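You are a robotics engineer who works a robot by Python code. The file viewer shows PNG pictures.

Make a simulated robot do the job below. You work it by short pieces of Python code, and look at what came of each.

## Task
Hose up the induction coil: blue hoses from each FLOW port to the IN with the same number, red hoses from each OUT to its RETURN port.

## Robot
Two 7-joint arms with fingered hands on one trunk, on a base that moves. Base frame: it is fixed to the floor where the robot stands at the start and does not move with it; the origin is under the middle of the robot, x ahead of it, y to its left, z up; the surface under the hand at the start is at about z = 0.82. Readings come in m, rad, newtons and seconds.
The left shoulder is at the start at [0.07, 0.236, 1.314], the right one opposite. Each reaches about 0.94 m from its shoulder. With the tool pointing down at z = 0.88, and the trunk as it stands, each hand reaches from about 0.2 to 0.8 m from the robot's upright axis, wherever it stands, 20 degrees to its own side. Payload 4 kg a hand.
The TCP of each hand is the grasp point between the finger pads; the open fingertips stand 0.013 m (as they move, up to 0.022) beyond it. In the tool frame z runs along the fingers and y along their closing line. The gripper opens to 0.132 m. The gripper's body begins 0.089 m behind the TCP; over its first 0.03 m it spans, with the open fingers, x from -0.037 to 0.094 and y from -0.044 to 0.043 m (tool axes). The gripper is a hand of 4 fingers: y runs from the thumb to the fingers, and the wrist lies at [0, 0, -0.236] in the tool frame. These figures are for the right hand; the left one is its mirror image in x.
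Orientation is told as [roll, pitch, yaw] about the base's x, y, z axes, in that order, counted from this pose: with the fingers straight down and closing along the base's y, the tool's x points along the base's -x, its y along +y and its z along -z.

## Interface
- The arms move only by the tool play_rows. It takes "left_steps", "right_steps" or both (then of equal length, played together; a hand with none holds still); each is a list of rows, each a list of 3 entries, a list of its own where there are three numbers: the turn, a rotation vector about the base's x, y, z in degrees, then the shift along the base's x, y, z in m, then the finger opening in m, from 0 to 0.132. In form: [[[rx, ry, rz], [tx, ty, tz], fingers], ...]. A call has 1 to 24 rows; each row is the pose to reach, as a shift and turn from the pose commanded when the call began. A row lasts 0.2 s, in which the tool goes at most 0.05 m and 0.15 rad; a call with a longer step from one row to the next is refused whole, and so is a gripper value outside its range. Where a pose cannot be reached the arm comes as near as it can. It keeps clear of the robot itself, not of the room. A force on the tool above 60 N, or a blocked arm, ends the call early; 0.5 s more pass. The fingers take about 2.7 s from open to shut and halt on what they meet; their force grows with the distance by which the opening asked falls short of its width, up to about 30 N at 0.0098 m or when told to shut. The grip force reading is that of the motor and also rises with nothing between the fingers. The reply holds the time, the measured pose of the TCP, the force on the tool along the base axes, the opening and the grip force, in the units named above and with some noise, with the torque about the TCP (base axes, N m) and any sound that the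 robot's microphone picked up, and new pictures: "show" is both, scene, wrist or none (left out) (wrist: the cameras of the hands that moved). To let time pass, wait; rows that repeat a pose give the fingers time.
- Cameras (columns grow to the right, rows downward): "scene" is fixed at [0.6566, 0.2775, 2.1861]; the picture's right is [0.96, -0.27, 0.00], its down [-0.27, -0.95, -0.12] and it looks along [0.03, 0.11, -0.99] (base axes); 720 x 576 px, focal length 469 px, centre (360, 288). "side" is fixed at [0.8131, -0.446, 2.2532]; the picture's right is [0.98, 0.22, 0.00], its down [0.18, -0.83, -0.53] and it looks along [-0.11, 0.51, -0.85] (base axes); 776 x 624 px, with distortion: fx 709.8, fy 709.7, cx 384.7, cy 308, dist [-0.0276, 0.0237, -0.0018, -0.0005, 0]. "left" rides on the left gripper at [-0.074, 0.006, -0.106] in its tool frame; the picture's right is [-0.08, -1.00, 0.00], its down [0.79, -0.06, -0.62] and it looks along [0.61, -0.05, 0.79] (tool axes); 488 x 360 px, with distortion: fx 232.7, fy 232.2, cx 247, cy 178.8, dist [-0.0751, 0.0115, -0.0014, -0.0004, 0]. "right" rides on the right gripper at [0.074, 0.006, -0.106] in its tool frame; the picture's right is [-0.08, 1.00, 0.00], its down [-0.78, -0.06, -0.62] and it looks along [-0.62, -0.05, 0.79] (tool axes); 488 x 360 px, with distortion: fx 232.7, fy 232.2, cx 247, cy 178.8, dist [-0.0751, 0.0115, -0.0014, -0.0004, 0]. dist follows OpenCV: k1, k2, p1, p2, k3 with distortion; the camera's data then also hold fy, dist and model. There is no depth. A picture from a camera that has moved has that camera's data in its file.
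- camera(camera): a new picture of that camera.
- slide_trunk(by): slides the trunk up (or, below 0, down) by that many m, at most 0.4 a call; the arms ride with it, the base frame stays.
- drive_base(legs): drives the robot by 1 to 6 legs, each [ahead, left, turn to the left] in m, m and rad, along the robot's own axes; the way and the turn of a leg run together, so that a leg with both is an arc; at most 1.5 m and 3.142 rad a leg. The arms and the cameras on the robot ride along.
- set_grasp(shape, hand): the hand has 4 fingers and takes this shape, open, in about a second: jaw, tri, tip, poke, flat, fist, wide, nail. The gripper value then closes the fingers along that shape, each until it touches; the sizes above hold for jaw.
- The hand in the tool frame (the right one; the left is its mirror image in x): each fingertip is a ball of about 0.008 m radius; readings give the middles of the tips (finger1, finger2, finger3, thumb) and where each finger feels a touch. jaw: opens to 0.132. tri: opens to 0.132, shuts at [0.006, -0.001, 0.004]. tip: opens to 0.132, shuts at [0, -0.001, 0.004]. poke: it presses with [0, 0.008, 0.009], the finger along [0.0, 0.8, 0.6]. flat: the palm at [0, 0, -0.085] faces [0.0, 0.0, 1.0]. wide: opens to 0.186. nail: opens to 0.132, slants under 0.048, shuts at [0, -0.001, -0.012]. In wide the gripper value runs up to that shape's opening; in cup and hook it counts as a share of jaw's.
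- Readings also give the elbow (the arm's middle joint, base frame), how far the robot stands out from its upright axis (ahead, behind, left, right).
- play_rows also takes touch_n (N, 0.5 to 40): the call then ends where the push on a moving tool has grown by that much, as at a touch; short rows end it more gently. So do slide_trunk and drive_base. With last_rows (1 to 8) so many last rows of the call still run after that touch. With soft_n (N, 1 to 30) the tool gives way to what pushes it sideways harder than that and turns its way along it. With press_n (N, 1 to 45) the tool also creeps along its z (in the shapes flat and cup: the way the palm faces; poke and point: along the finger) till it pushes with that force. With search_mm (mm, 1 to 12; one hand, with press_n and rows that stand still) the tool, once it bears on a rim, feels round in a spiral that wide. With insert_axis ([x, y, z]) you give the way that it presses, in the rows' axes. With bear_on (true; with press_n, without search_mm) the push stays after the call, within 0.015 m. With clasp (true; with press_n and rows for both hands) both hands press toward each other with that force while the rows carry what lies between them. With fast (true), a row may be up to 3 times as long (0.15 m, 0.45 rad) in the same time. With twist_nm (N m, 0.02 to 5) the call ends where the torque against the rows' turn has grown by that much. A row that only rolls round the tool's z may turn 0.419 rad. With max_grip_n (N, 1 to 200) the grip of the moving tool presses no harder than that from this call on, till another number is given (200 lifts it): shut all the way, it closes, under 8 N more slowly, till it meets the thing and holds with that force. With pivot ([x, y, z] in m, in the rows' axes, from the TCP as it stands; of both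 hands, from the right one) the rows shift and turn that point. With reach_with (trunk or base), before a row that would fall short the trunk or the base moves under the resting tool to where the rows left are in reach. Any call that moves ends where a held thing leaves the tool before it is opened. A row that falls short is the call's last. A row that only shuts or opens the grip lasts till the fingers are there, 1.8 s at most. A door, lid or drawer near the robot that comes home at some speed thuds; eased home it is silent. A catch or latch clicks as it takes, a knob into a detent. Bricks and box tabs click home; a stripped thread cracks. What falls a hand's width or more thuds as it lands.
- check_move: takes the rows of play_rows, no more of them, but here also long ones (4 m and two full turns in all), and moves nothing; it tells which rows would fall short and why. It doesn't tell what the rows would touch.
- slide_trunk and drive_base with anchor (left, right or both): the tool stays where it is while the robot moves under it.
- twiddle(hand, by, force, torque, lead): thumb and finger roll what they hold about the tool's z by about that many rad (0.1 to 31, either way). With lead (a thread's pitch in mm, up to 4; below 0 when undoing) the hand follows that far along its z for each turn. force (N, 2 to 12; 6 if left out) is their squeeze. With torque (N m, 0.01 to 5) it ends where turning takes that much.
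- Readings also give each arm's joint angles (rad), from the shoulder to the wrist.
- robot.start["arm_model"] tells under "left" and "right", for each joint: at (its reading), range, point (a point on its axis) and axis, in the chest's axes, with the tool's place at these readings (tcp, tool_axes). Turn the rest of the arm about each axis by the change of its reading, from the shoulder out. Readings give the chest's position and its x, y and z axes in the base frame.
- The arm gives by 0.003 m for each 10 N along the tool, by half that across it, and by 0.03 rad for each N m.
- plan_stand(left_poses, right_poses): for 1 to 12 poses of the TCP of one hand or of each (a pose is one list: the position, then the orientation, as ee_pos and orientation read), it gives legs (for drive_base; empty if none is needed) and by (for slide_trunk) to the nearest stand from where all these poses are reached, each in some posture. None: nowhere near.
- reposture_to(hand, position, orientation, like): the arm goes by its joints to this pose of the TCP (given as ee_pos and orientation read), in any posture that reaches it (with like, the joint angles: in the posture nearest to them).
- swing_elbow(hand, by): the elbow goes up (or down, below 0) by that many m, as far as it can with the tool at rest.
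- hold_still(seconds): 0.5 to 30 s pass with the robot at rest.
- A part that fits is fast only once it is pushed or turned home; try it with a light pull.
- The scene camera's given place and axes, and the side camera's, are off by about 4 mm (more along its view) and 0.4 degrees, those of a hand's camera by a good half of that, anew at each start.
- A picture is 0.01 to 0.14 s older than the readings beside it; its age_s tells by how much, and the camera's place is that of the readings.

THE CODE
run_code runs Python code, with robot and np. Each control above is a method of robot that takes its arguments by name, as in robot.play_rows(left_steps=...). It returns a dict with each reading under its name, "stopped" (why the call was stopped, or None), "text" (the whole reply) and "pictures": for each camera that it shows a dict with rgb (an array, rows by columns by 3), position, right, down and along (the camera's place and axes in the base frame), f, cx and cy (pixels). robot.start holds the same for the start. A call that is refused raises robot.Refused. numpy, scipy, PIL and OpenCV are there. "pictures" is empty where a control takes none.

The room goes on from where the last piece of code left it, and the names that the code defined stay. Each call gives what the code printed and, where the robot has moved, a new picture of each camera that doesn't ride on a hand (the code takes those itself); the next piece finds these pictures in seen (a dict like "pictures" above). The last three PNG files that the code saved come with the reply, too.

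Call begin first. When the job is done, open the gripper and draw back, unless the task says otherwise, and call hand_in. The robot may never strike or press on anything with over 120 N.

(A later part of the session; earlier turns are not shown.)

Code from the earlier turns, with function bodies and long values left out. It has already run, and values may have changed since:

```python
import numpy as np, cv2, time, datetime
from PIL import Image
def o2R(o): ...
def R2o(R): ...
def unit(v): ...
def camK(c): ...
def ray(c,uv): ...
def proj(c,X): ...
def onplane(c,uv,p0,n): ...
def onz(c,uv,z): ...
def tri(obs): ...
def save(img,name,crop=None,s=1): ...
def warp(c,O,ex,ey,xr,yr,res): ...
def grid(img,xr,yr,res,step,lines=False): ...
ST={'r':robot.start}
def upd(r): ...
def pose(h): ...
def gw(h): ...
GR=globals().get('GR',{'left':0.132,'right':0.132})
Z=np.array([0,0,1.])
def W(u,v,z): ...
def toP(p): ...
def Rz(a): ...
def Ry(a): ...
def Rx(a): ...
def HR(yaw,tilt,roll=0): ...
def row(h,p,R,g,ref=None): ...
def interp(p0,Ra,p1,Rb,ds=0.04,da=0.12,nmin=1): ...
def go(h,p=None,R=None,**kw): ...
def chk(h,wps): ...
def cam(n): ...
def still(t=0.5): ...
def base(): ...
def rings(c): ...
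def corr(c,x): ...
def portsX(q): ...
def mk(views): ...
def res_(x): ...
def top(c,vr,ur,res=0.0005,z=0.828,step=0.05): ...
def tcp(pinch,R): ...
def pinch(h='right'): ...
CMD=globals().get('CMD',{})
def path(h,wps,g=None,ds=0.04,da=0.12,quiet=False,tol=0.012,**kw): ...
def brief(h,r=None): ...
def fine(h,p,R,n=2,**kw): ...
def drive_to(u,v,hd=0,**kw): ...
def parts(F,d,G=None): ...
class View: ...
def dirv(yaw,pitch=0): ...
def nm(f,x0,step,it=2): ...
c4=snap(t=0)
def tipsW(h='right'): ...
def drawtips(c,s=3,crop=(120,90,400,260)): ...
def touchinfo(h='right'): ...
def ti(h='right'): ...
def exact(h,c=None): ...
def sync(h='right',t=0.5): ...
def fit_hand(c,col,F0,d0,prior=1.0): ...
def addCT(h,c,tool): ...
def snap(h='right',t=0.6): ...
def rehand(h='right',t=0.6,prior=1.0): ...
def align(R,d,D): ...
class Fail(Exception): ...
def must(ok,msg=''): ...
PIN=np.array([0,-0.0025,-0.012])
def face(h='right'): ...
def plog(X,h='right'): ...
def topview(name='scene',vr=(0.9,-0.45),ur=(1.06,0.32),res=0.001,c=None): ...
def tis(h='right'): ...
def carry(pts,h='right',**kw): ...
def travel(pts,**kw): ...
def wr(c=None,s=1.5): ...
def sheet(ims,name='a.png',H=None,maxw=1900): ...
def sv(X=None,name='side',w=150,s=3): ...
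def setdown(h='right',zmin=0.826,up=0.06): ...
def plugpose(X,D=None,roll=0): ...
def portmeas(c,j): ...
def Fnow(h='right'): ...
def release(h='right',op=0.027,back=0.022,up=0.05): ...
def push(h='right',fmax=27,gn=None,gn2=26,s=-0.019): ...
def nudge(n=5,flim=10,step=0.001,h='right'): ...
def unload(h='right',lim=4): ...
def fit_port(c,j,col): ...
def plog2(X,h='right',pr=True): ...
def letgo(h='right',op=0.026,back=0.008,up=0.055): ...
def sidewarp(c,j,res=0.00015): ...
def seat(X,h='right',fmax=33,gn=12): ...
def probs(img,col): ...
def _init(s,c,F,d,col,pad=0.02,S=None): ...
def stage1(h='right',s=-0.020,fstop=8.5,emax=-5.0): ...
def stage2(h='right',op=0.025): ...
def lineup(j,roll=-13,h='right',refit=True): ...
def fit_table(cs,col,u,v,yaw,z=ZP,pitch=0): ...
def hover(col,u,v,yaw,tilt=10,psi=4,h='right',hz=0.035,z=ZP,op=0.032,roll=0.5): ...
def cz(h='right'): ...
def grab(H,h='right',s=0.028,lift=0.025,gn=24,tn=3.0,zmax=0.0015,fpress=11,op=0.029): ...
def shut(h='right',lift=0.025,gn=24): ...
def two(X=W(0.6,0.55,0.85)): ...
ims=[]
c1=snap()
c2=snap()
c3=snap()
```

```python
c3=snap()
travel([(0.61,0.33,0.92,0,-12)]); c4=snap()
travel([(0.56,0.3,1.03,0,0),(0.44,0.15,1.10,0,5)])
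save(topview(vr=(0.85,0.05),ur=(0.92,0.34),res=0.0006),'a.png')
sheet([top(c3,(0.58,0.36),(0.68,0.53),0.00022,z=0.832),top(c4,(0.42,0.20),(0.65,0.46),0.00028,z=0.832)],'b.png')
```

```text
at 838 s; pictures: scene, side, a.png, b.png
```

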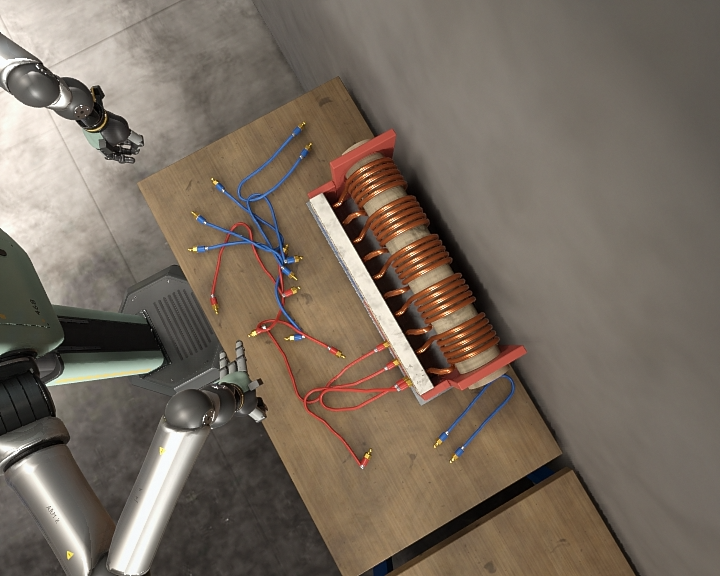

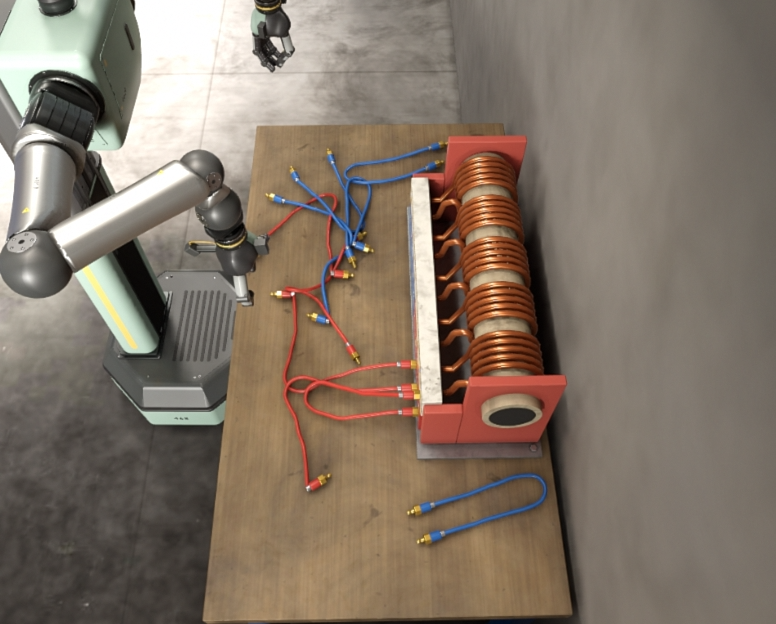

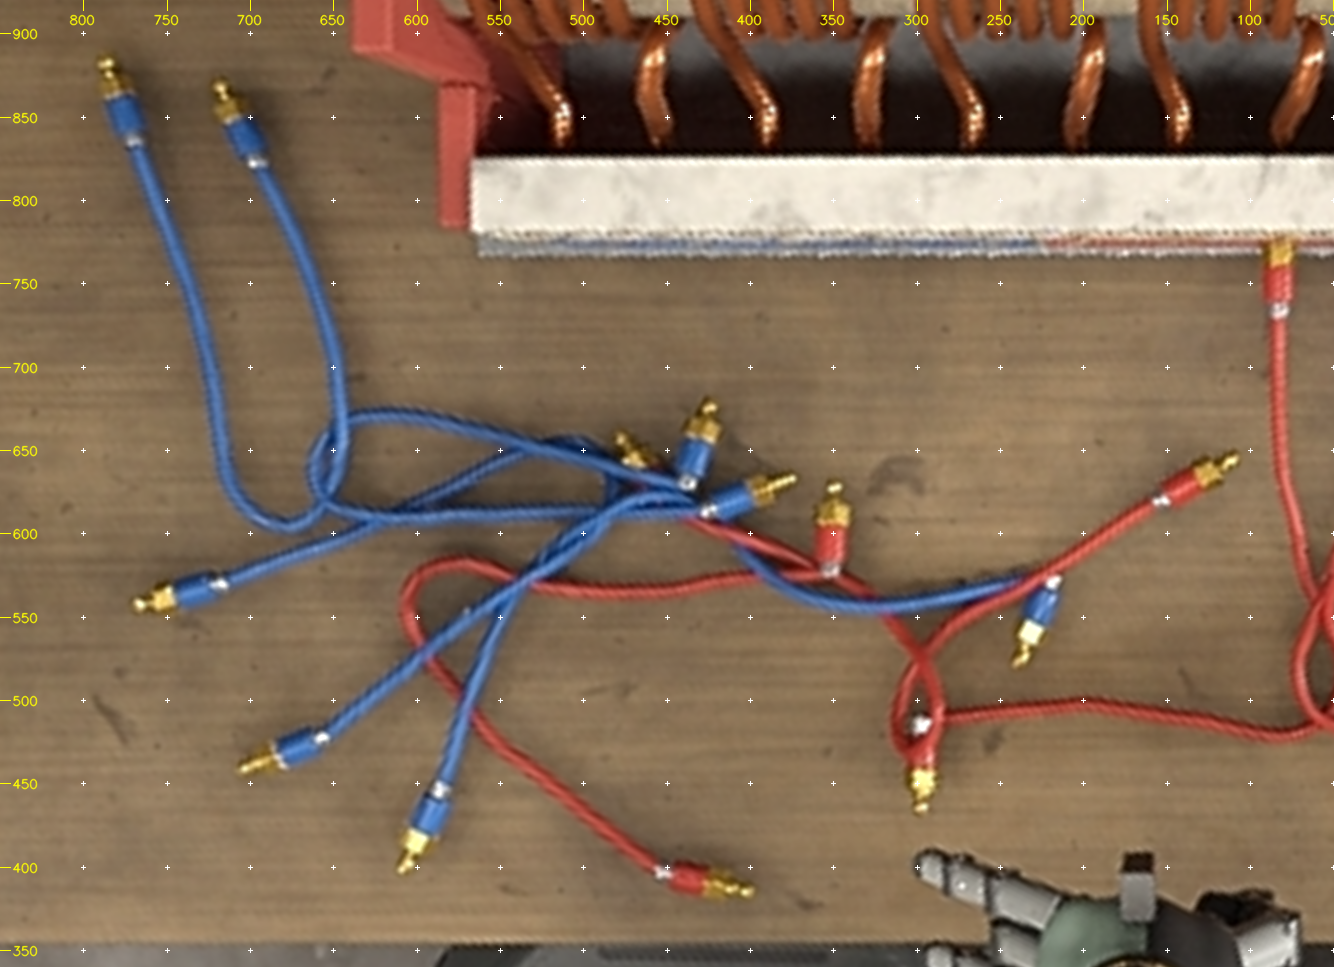

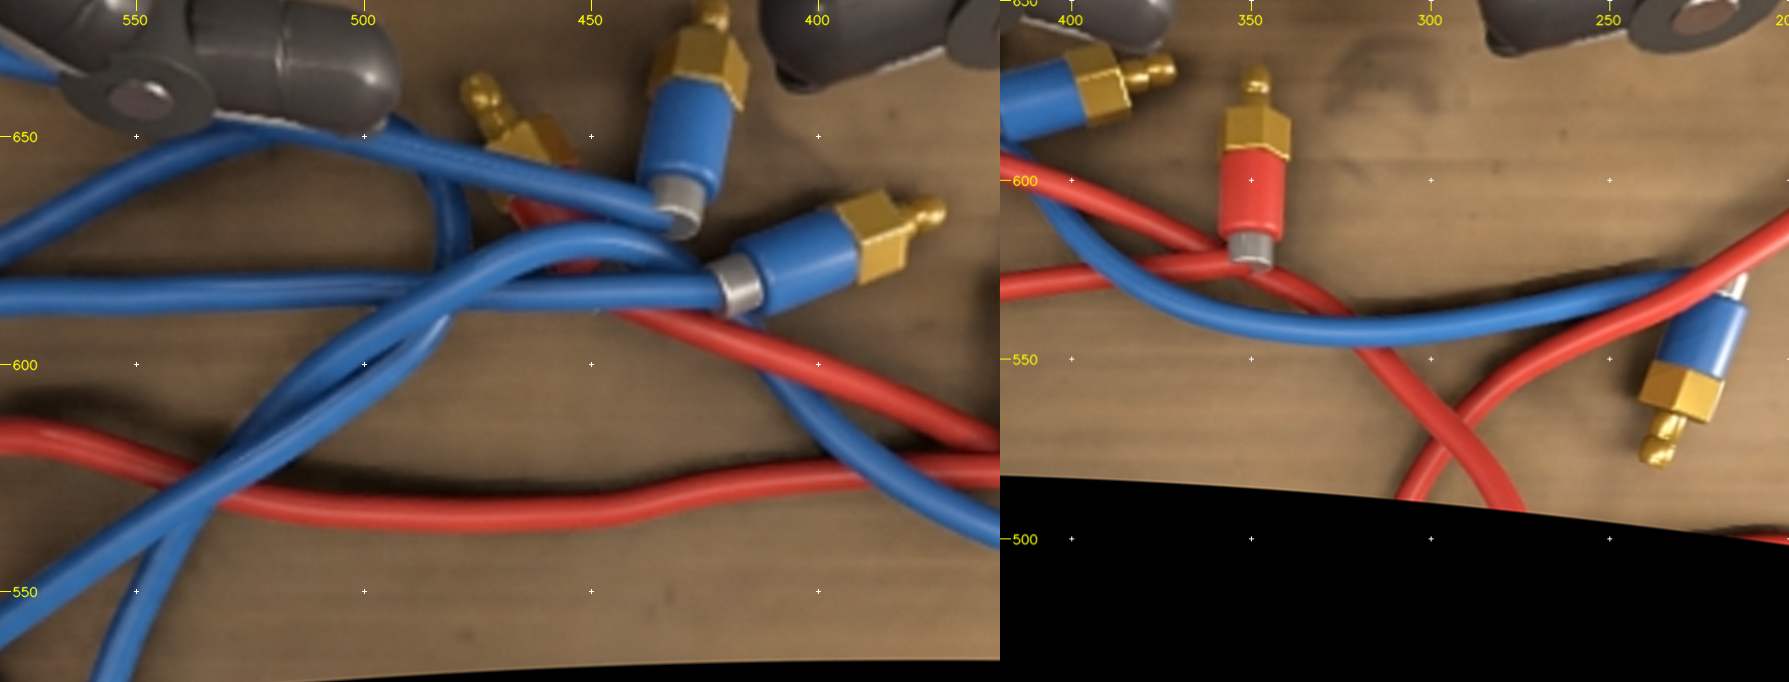

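```python
import inspect
im=topview(res=0.00075); Image.fromarray(im).save('a.png') if im is not None else None
save(cam('side')['rgb'],'b.png',None,2)
print(im.shape if im is not None else None)
```

```text
(987, 1800, 3)
at 842 s; pictures: a.png, b.png
```

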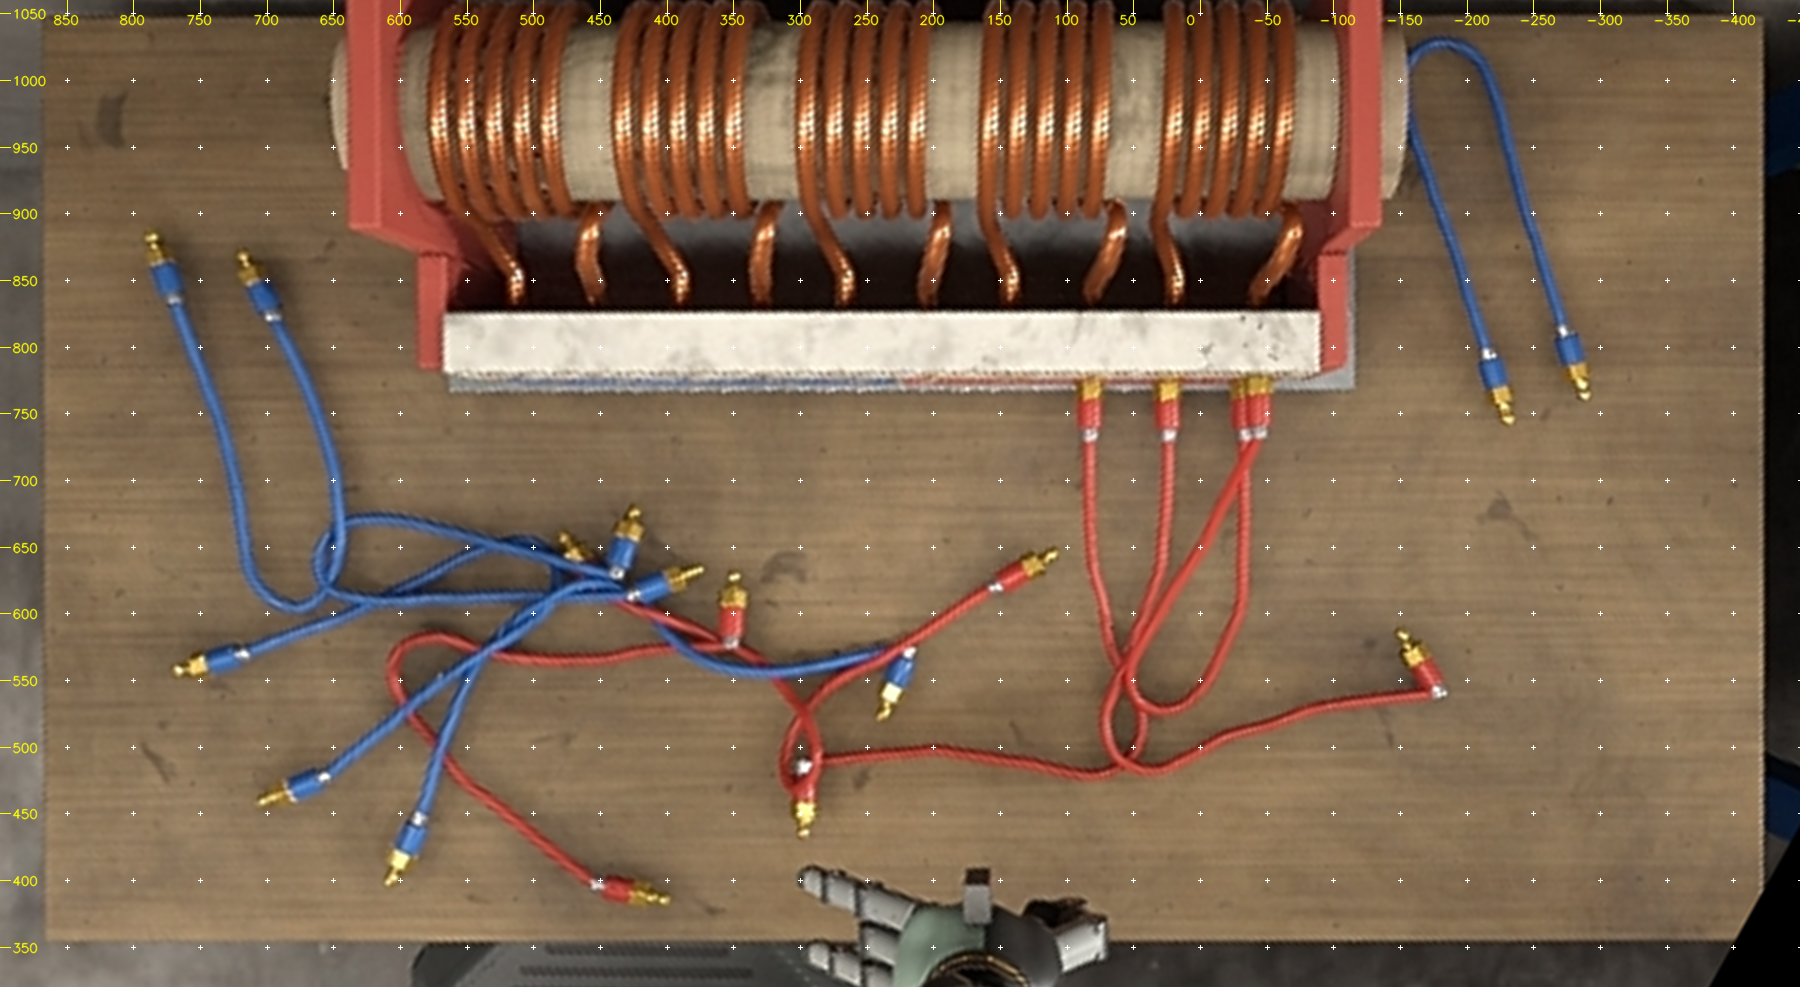

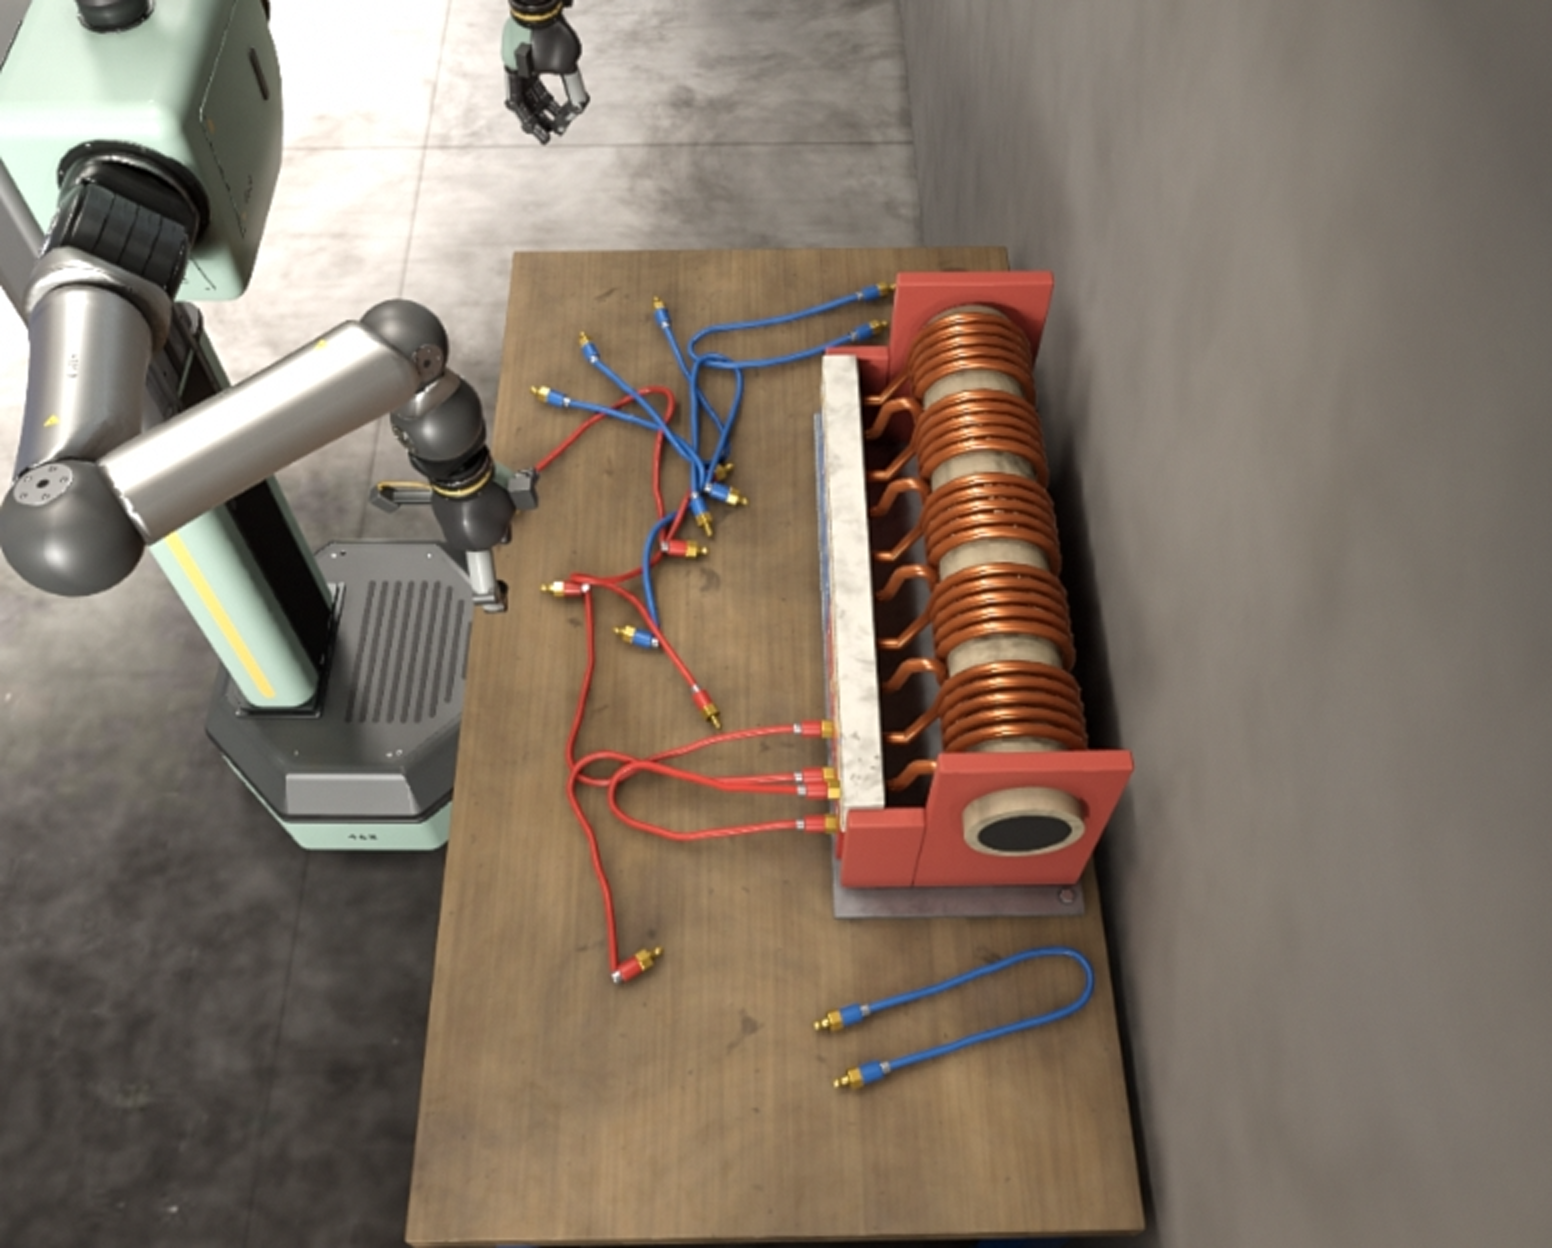

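```python
travel([(0.60,0.43,1.02,0,25)],g=0.06)
travel([(0.625,0.445,0.91,0,30)])
c1=snap()
travel([(0.60,0.46,0.91,70,20)])
c2=snap()
a=top(c1,(0.58,0.30),(0.72,0.50),0.00028,0.834); b=top(c2,(0.58,0.30),(0.72,0.50),0.00028,0.834)
sheet([a,b],'a.png')
sheet([wr(c1,2),wr(c2,2)],'b.png')
```

```text
at 853 s; pictures: scene, side, a.png, b.png
```

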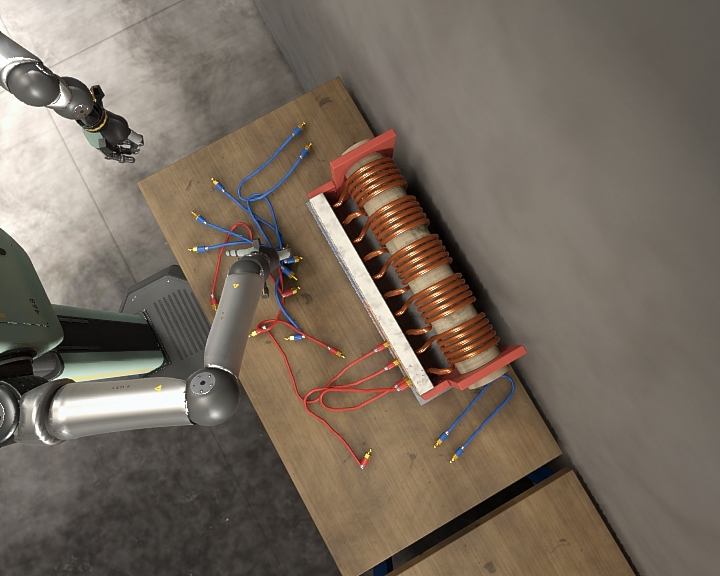

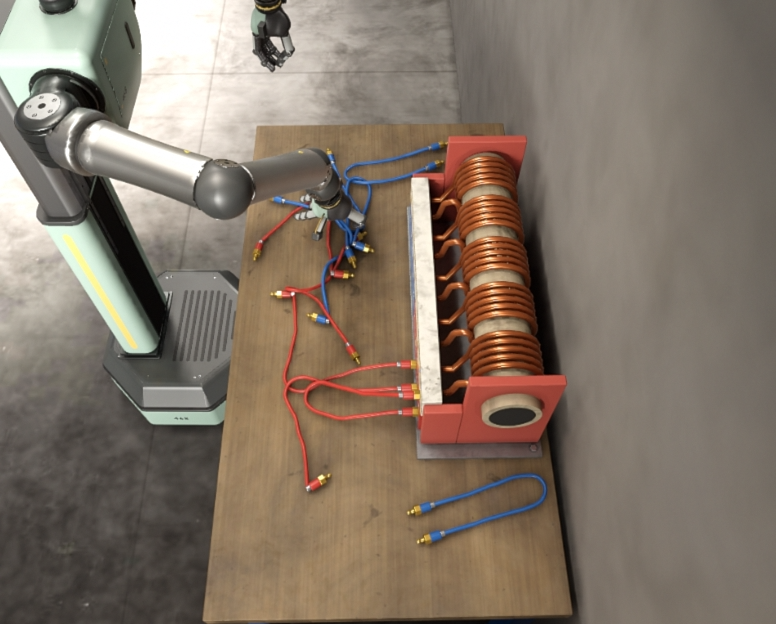

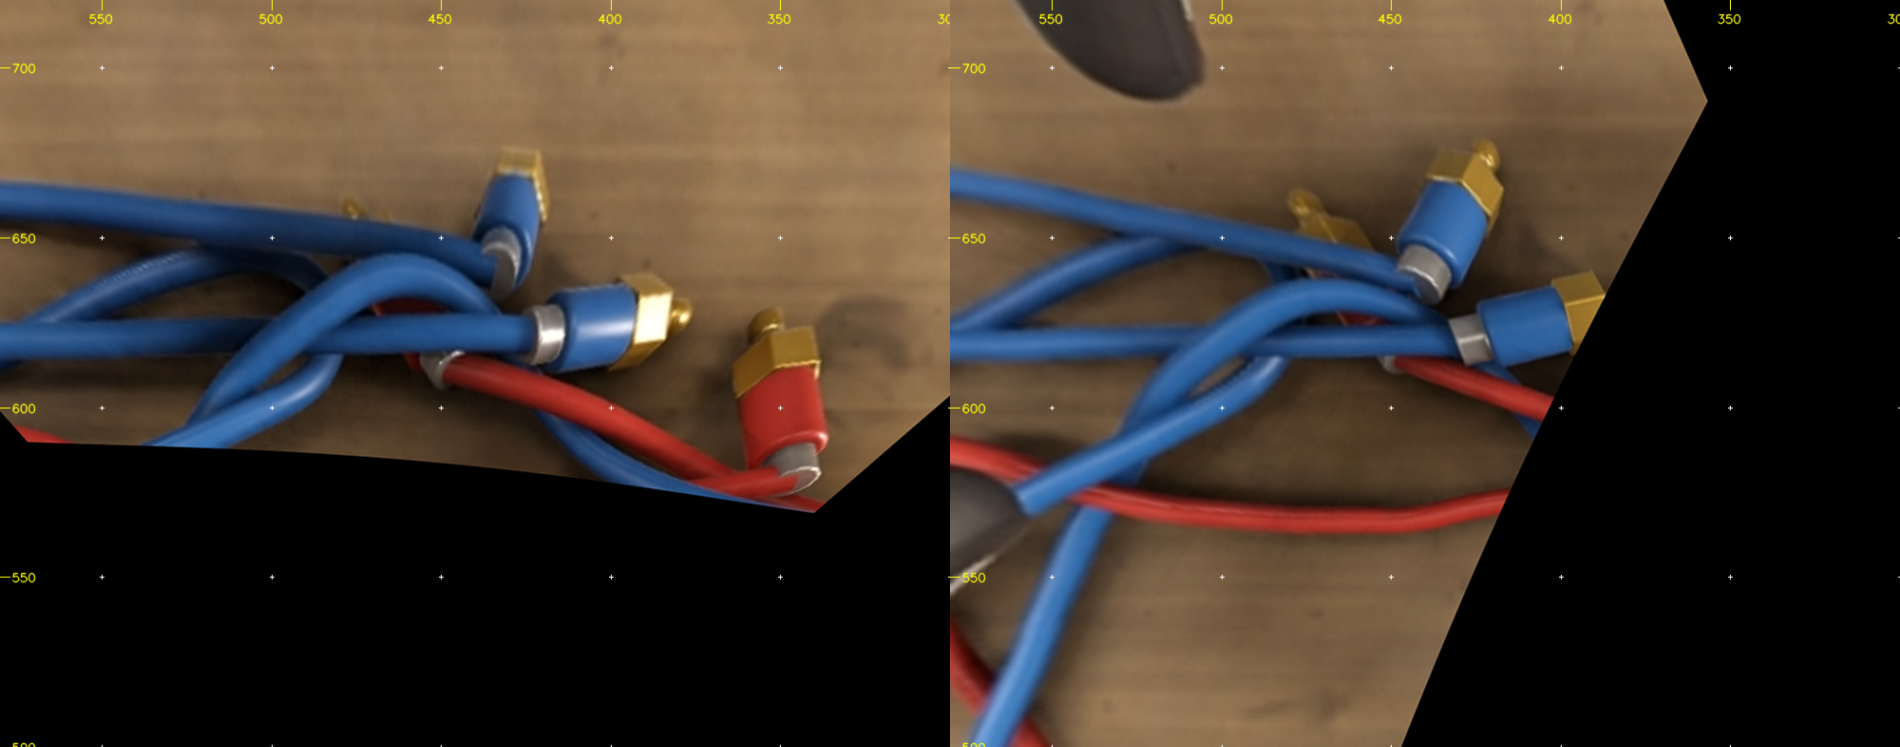

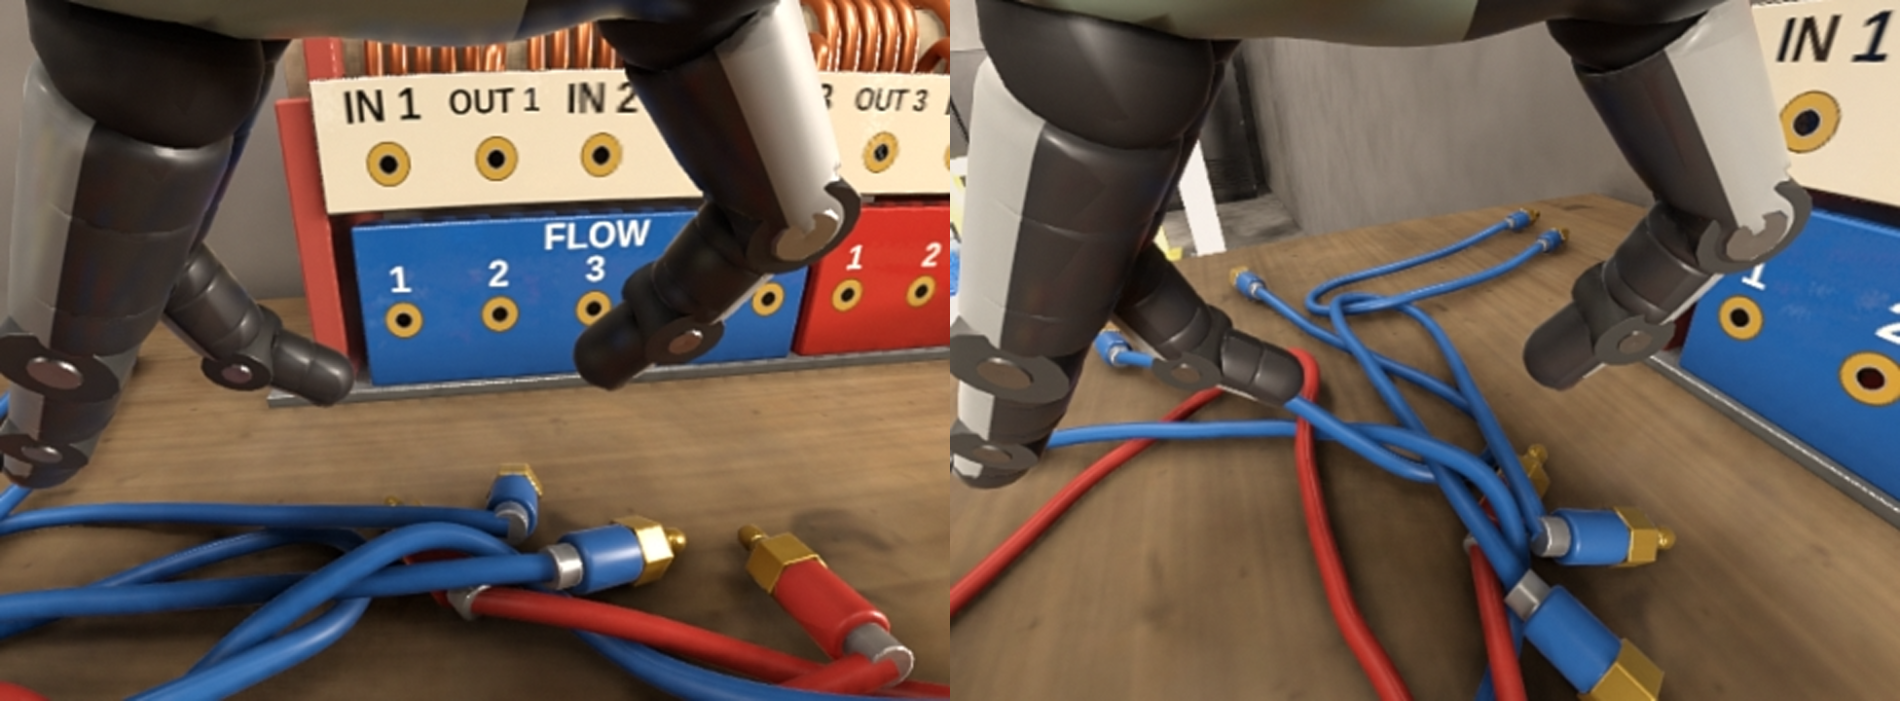

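```python
print(PIN)
for g in (0.03,0.02,0.012,0.006):
    go('right',g=g,quiet=True); still()
    print(g,gw('right'),np.array(ST['r']['right_fingertips']).round(4).tolist())
go('right',g=0.02,quiet=True)
travel([(0.618,0.55,0.875,90,10)])
c=snap(); sheet([wr(c,2),top(c,(0.66,0.46),(0.70,0.54),0.00025,0.834)],'a.png')
```

```text
[ 0.     -0.0025 -0.012 ]
0.03 0.0308 [[0.0233, 0.1015, -0.0123], [0.0001, 0.023, -0.011], [-0.0232, 0.1027, -0.0114], [-0.0002, -0.0244, -0.0119]]
0.02 0.0191 [[0.0231, 0.102, -0.0122], [0.0, 0.0173, -0.0114], [-0.0227, 0.102, -0.0108], [0.0, -0.0195, -0.0119]]
0.012 0.0114 [[0.023, 0.0991, -0.0082], [0.0005, 0.0139, -0.0104], [-0.0235, 0.1034, -0.0121], [0.0003, -0.0165, -0.0116]]
0.006 0.0055 [[0.0235, 0.1012, -0.012], [0.0, 0.0109, -0.0114], [-0.0232, 0.0976, -0.0083], [0.0001, -0.013, -0.0121]]
at 868 s; pictures: scene, side, a.png
```

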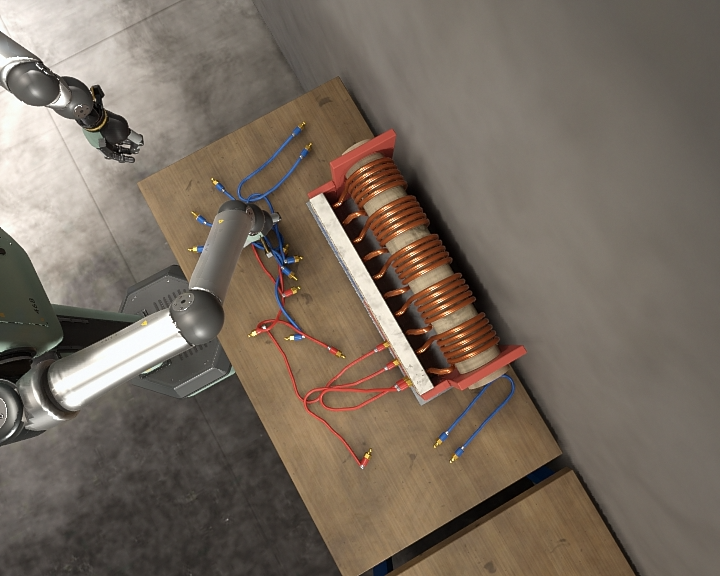

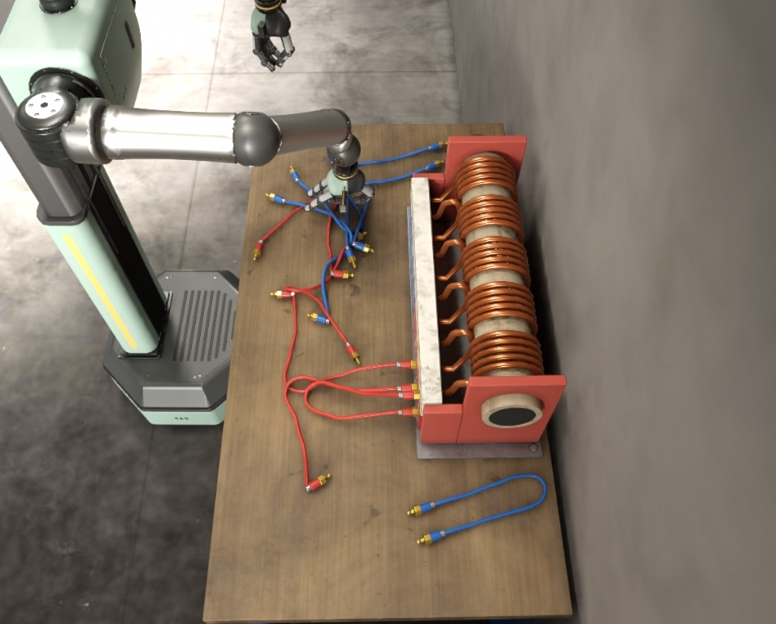

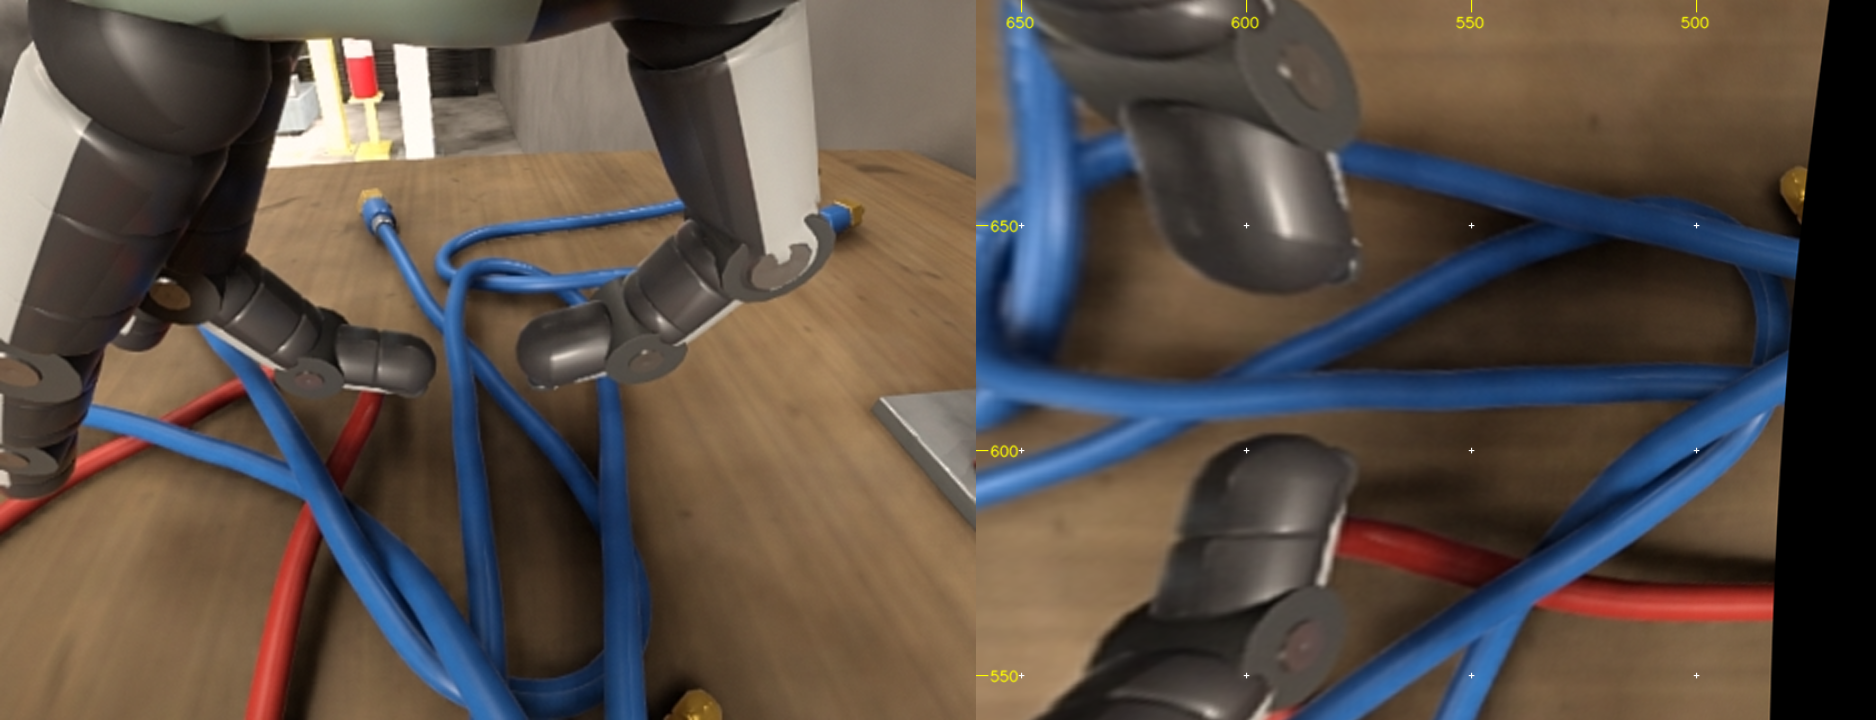

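```python
def hoseX(views,v):
    # views: (cam, apparent u on plane z0 at given v) ; solves for u,z
    A=[];b=[]
    for c_,ua,ub,z0 in views:
        p=toP(c_['position']); a=np.array([ua,v-0.03,z0]); bb=np.array([ub,v+0.03,z0]); n=unit(np.cross(a-p,bb-p))
        A.append([n[0],n[2]]); b.append(n@p-n[1]*v)
    return np.linalg.lstsq(np.array(A),np.array(b),rcond=None)[0]
print(hoseX([(c1,0.6215,0.620,0.834),(c2,0.6195,0.6195,0.834),(c,0.615,0.613,0.834)],0.55))
travel([(0.614,0.575,0.95,90,5)])
upd(robot.set_grasp(shape='jaw',hand='right')); GR['right']=0.132; sync()
R=HR(90,5); go('right',W(0.6135,0.572,0.90),R,g=0.02); go('right',W(0.6135,0.572,0.862),R,ds=0.015); c=snap(); print(np.array(ST['r']['right_fingertips']).round(4).tolist())
sheet([wr(c,2)],'a.png')
```

```text
[0.6145 0.8422]
r t=874 pinch [0.6139 0.573  0.9114] F [0.4 0.  0.3] w 0.1075 gf 0.1 q [ 1.6 -0.  -2.2  1.3 -0.9  0.3 -0.3]  
r t=876 pinch [0.6151 0.5721 0.8737] F [-0.7  0.3  0.7] w 0.0280 gf 5.4 q [ 1.6 -0.  -2.2  1.2 -0.9  0.2 -0.3]  
[[0.023, 0.0161, 0.0054], [0.0, 0.0162, 0.0055], [-0.0221, 0.0153, 0.005], [0.0004, -0.0182, 0.0023]]
at 877 s; pictures: scene, side, a.png
```

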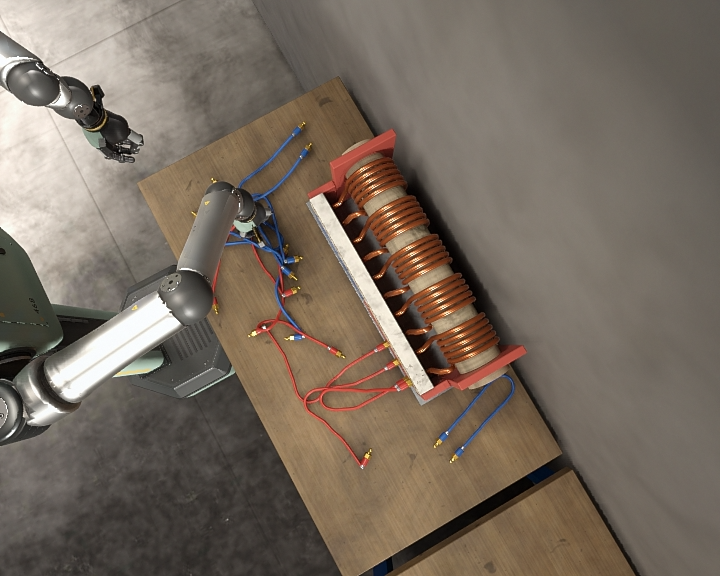

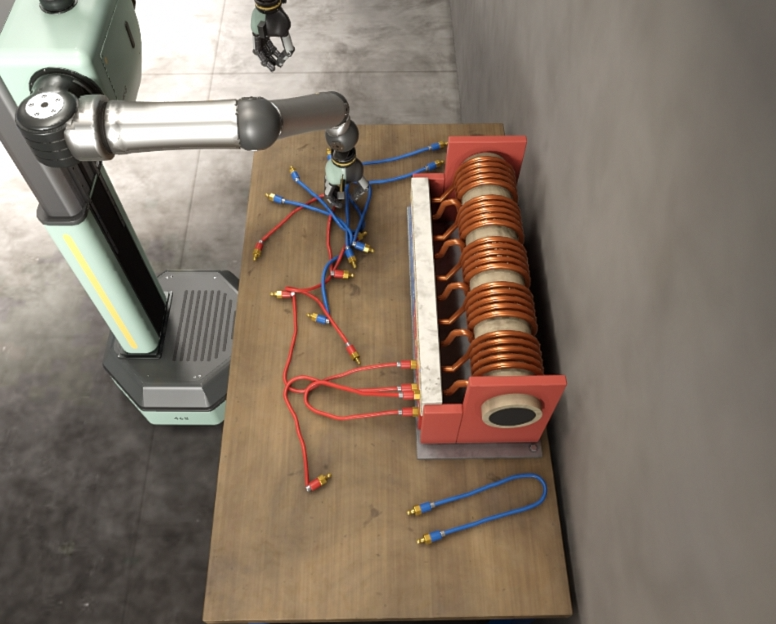

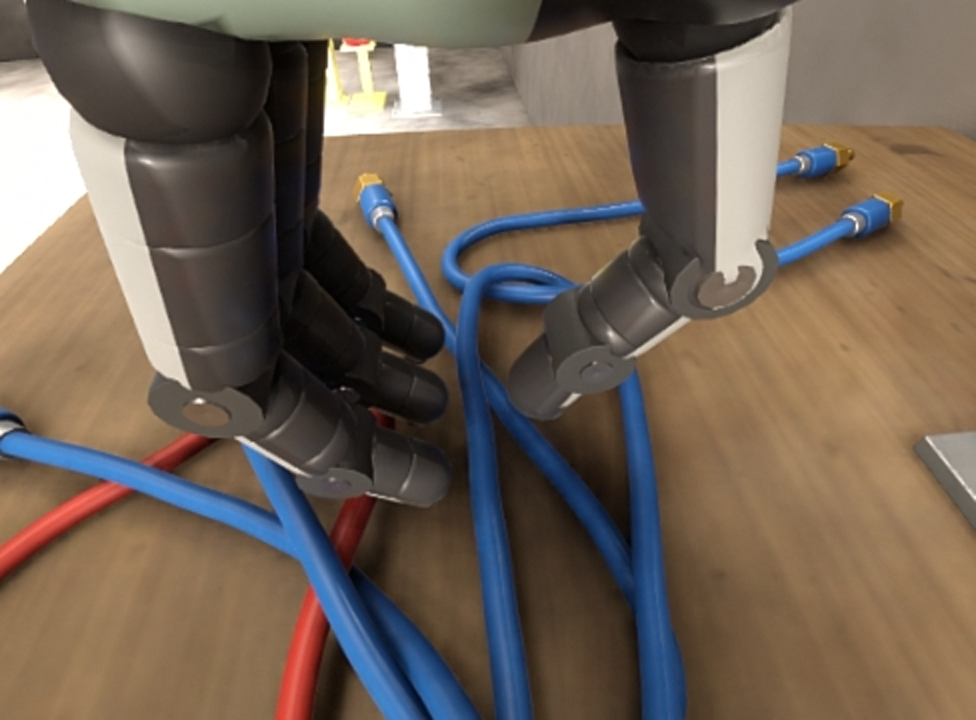

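```python
go('right',W(0.6145,0.572,0.8445),R,ds=0.004,touch_n=3,quiet=True); still(); brief('right')
go('right',g=0.0,max_grip_n=8,quiet=True); c=snap(); tis(); brief('right')
sheet([wr(c,2)],'a.png')
```

```text
r t=881 pinch [0.6147 0.5728 0.8556] F [ 0.3 -0.2 -0.1] w 0.0197 gf 0.1 q [ 1.5 -0.  -2.2  1.1 -0.9  0.2 -0.3]  
   w 0.0001 gf 8.0 touch [None, None, None, None] idle [23, 5, 6] [-23, 3, 5]
r t=884 pinch [0.6147 0.5727 0.8556] F [-0.3 -0.4  0.2] w 0.0001 gf 8.0 q [ 1.5 -0.  -2.2  1.1 -0.9  0.2 -0.3]
at 884 s; pictures: scene, side, a.png
```

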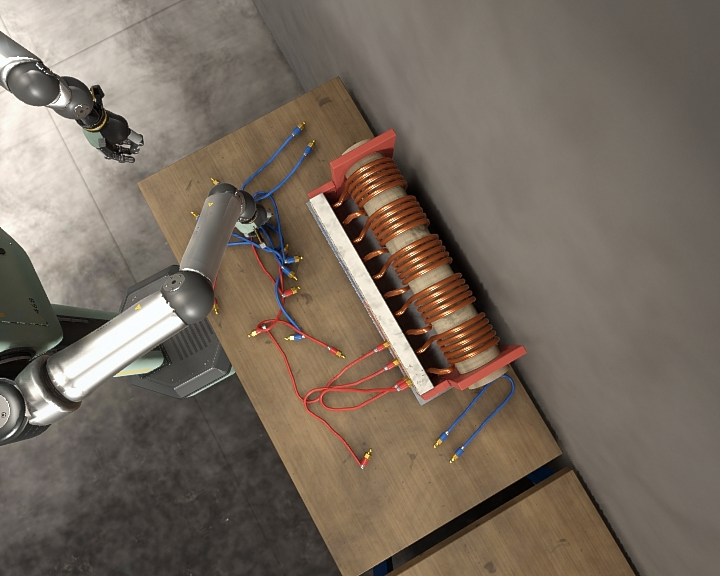

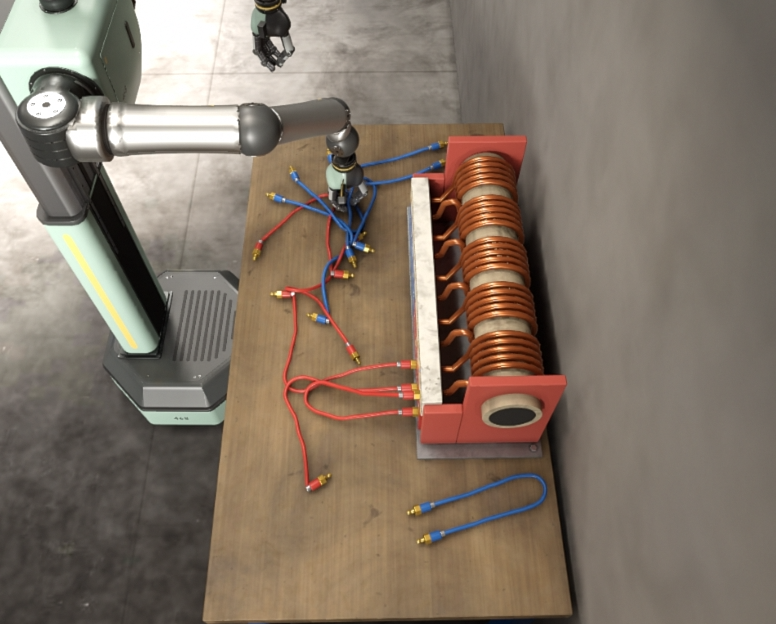

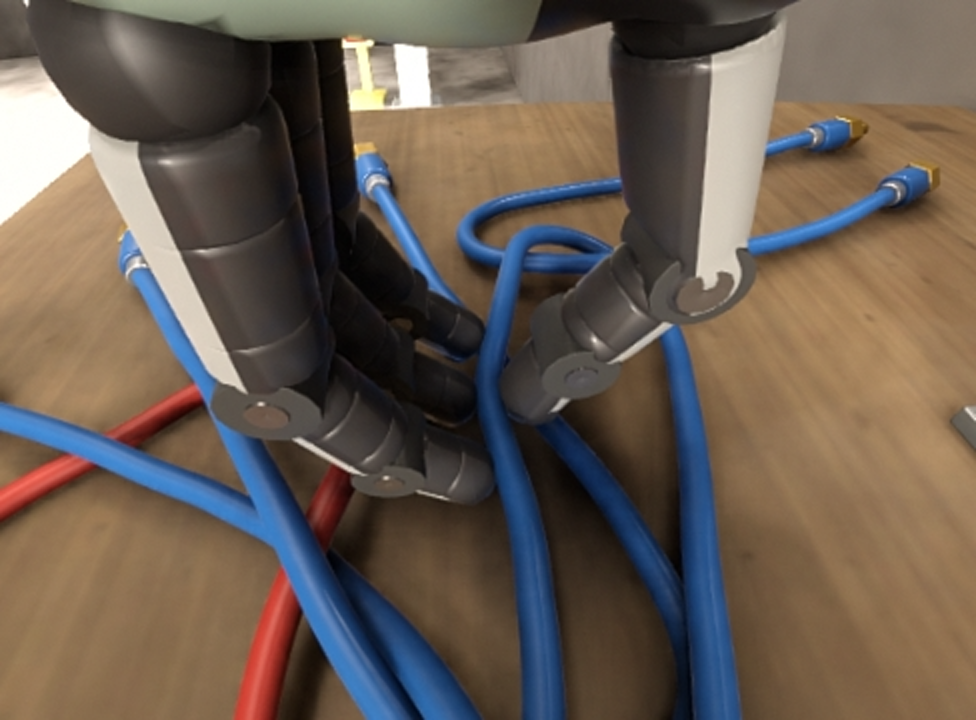

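```python
go('right',W(0.6145,0.625,0.850),R,ds=0.006,touch_n=4,quiet=True); c=snap(); tis(); brief('right')
sheet([wr(c,1.5),top(cam('scene'),(0.85,0.25),(0.9,0.38),0.0008),sv(W(0.62,0.48,0.83),'side',90,4)],'a.png',650)
```

```text
w 0.0001 gf 7.8 touch [None, None, None, None] idle [23, 5, 6] [-23, 3, 5]
r t=890 pinch [0.6159 0.6265 0.86  ] F [-0.  -0.7 -0. ] w 0.0001 gf 7.8 q [ 1.5 -0.2 -2.2  1.  -1.   0.2 -0.3]
at 891 s; pictures: scene, side, a.png
```

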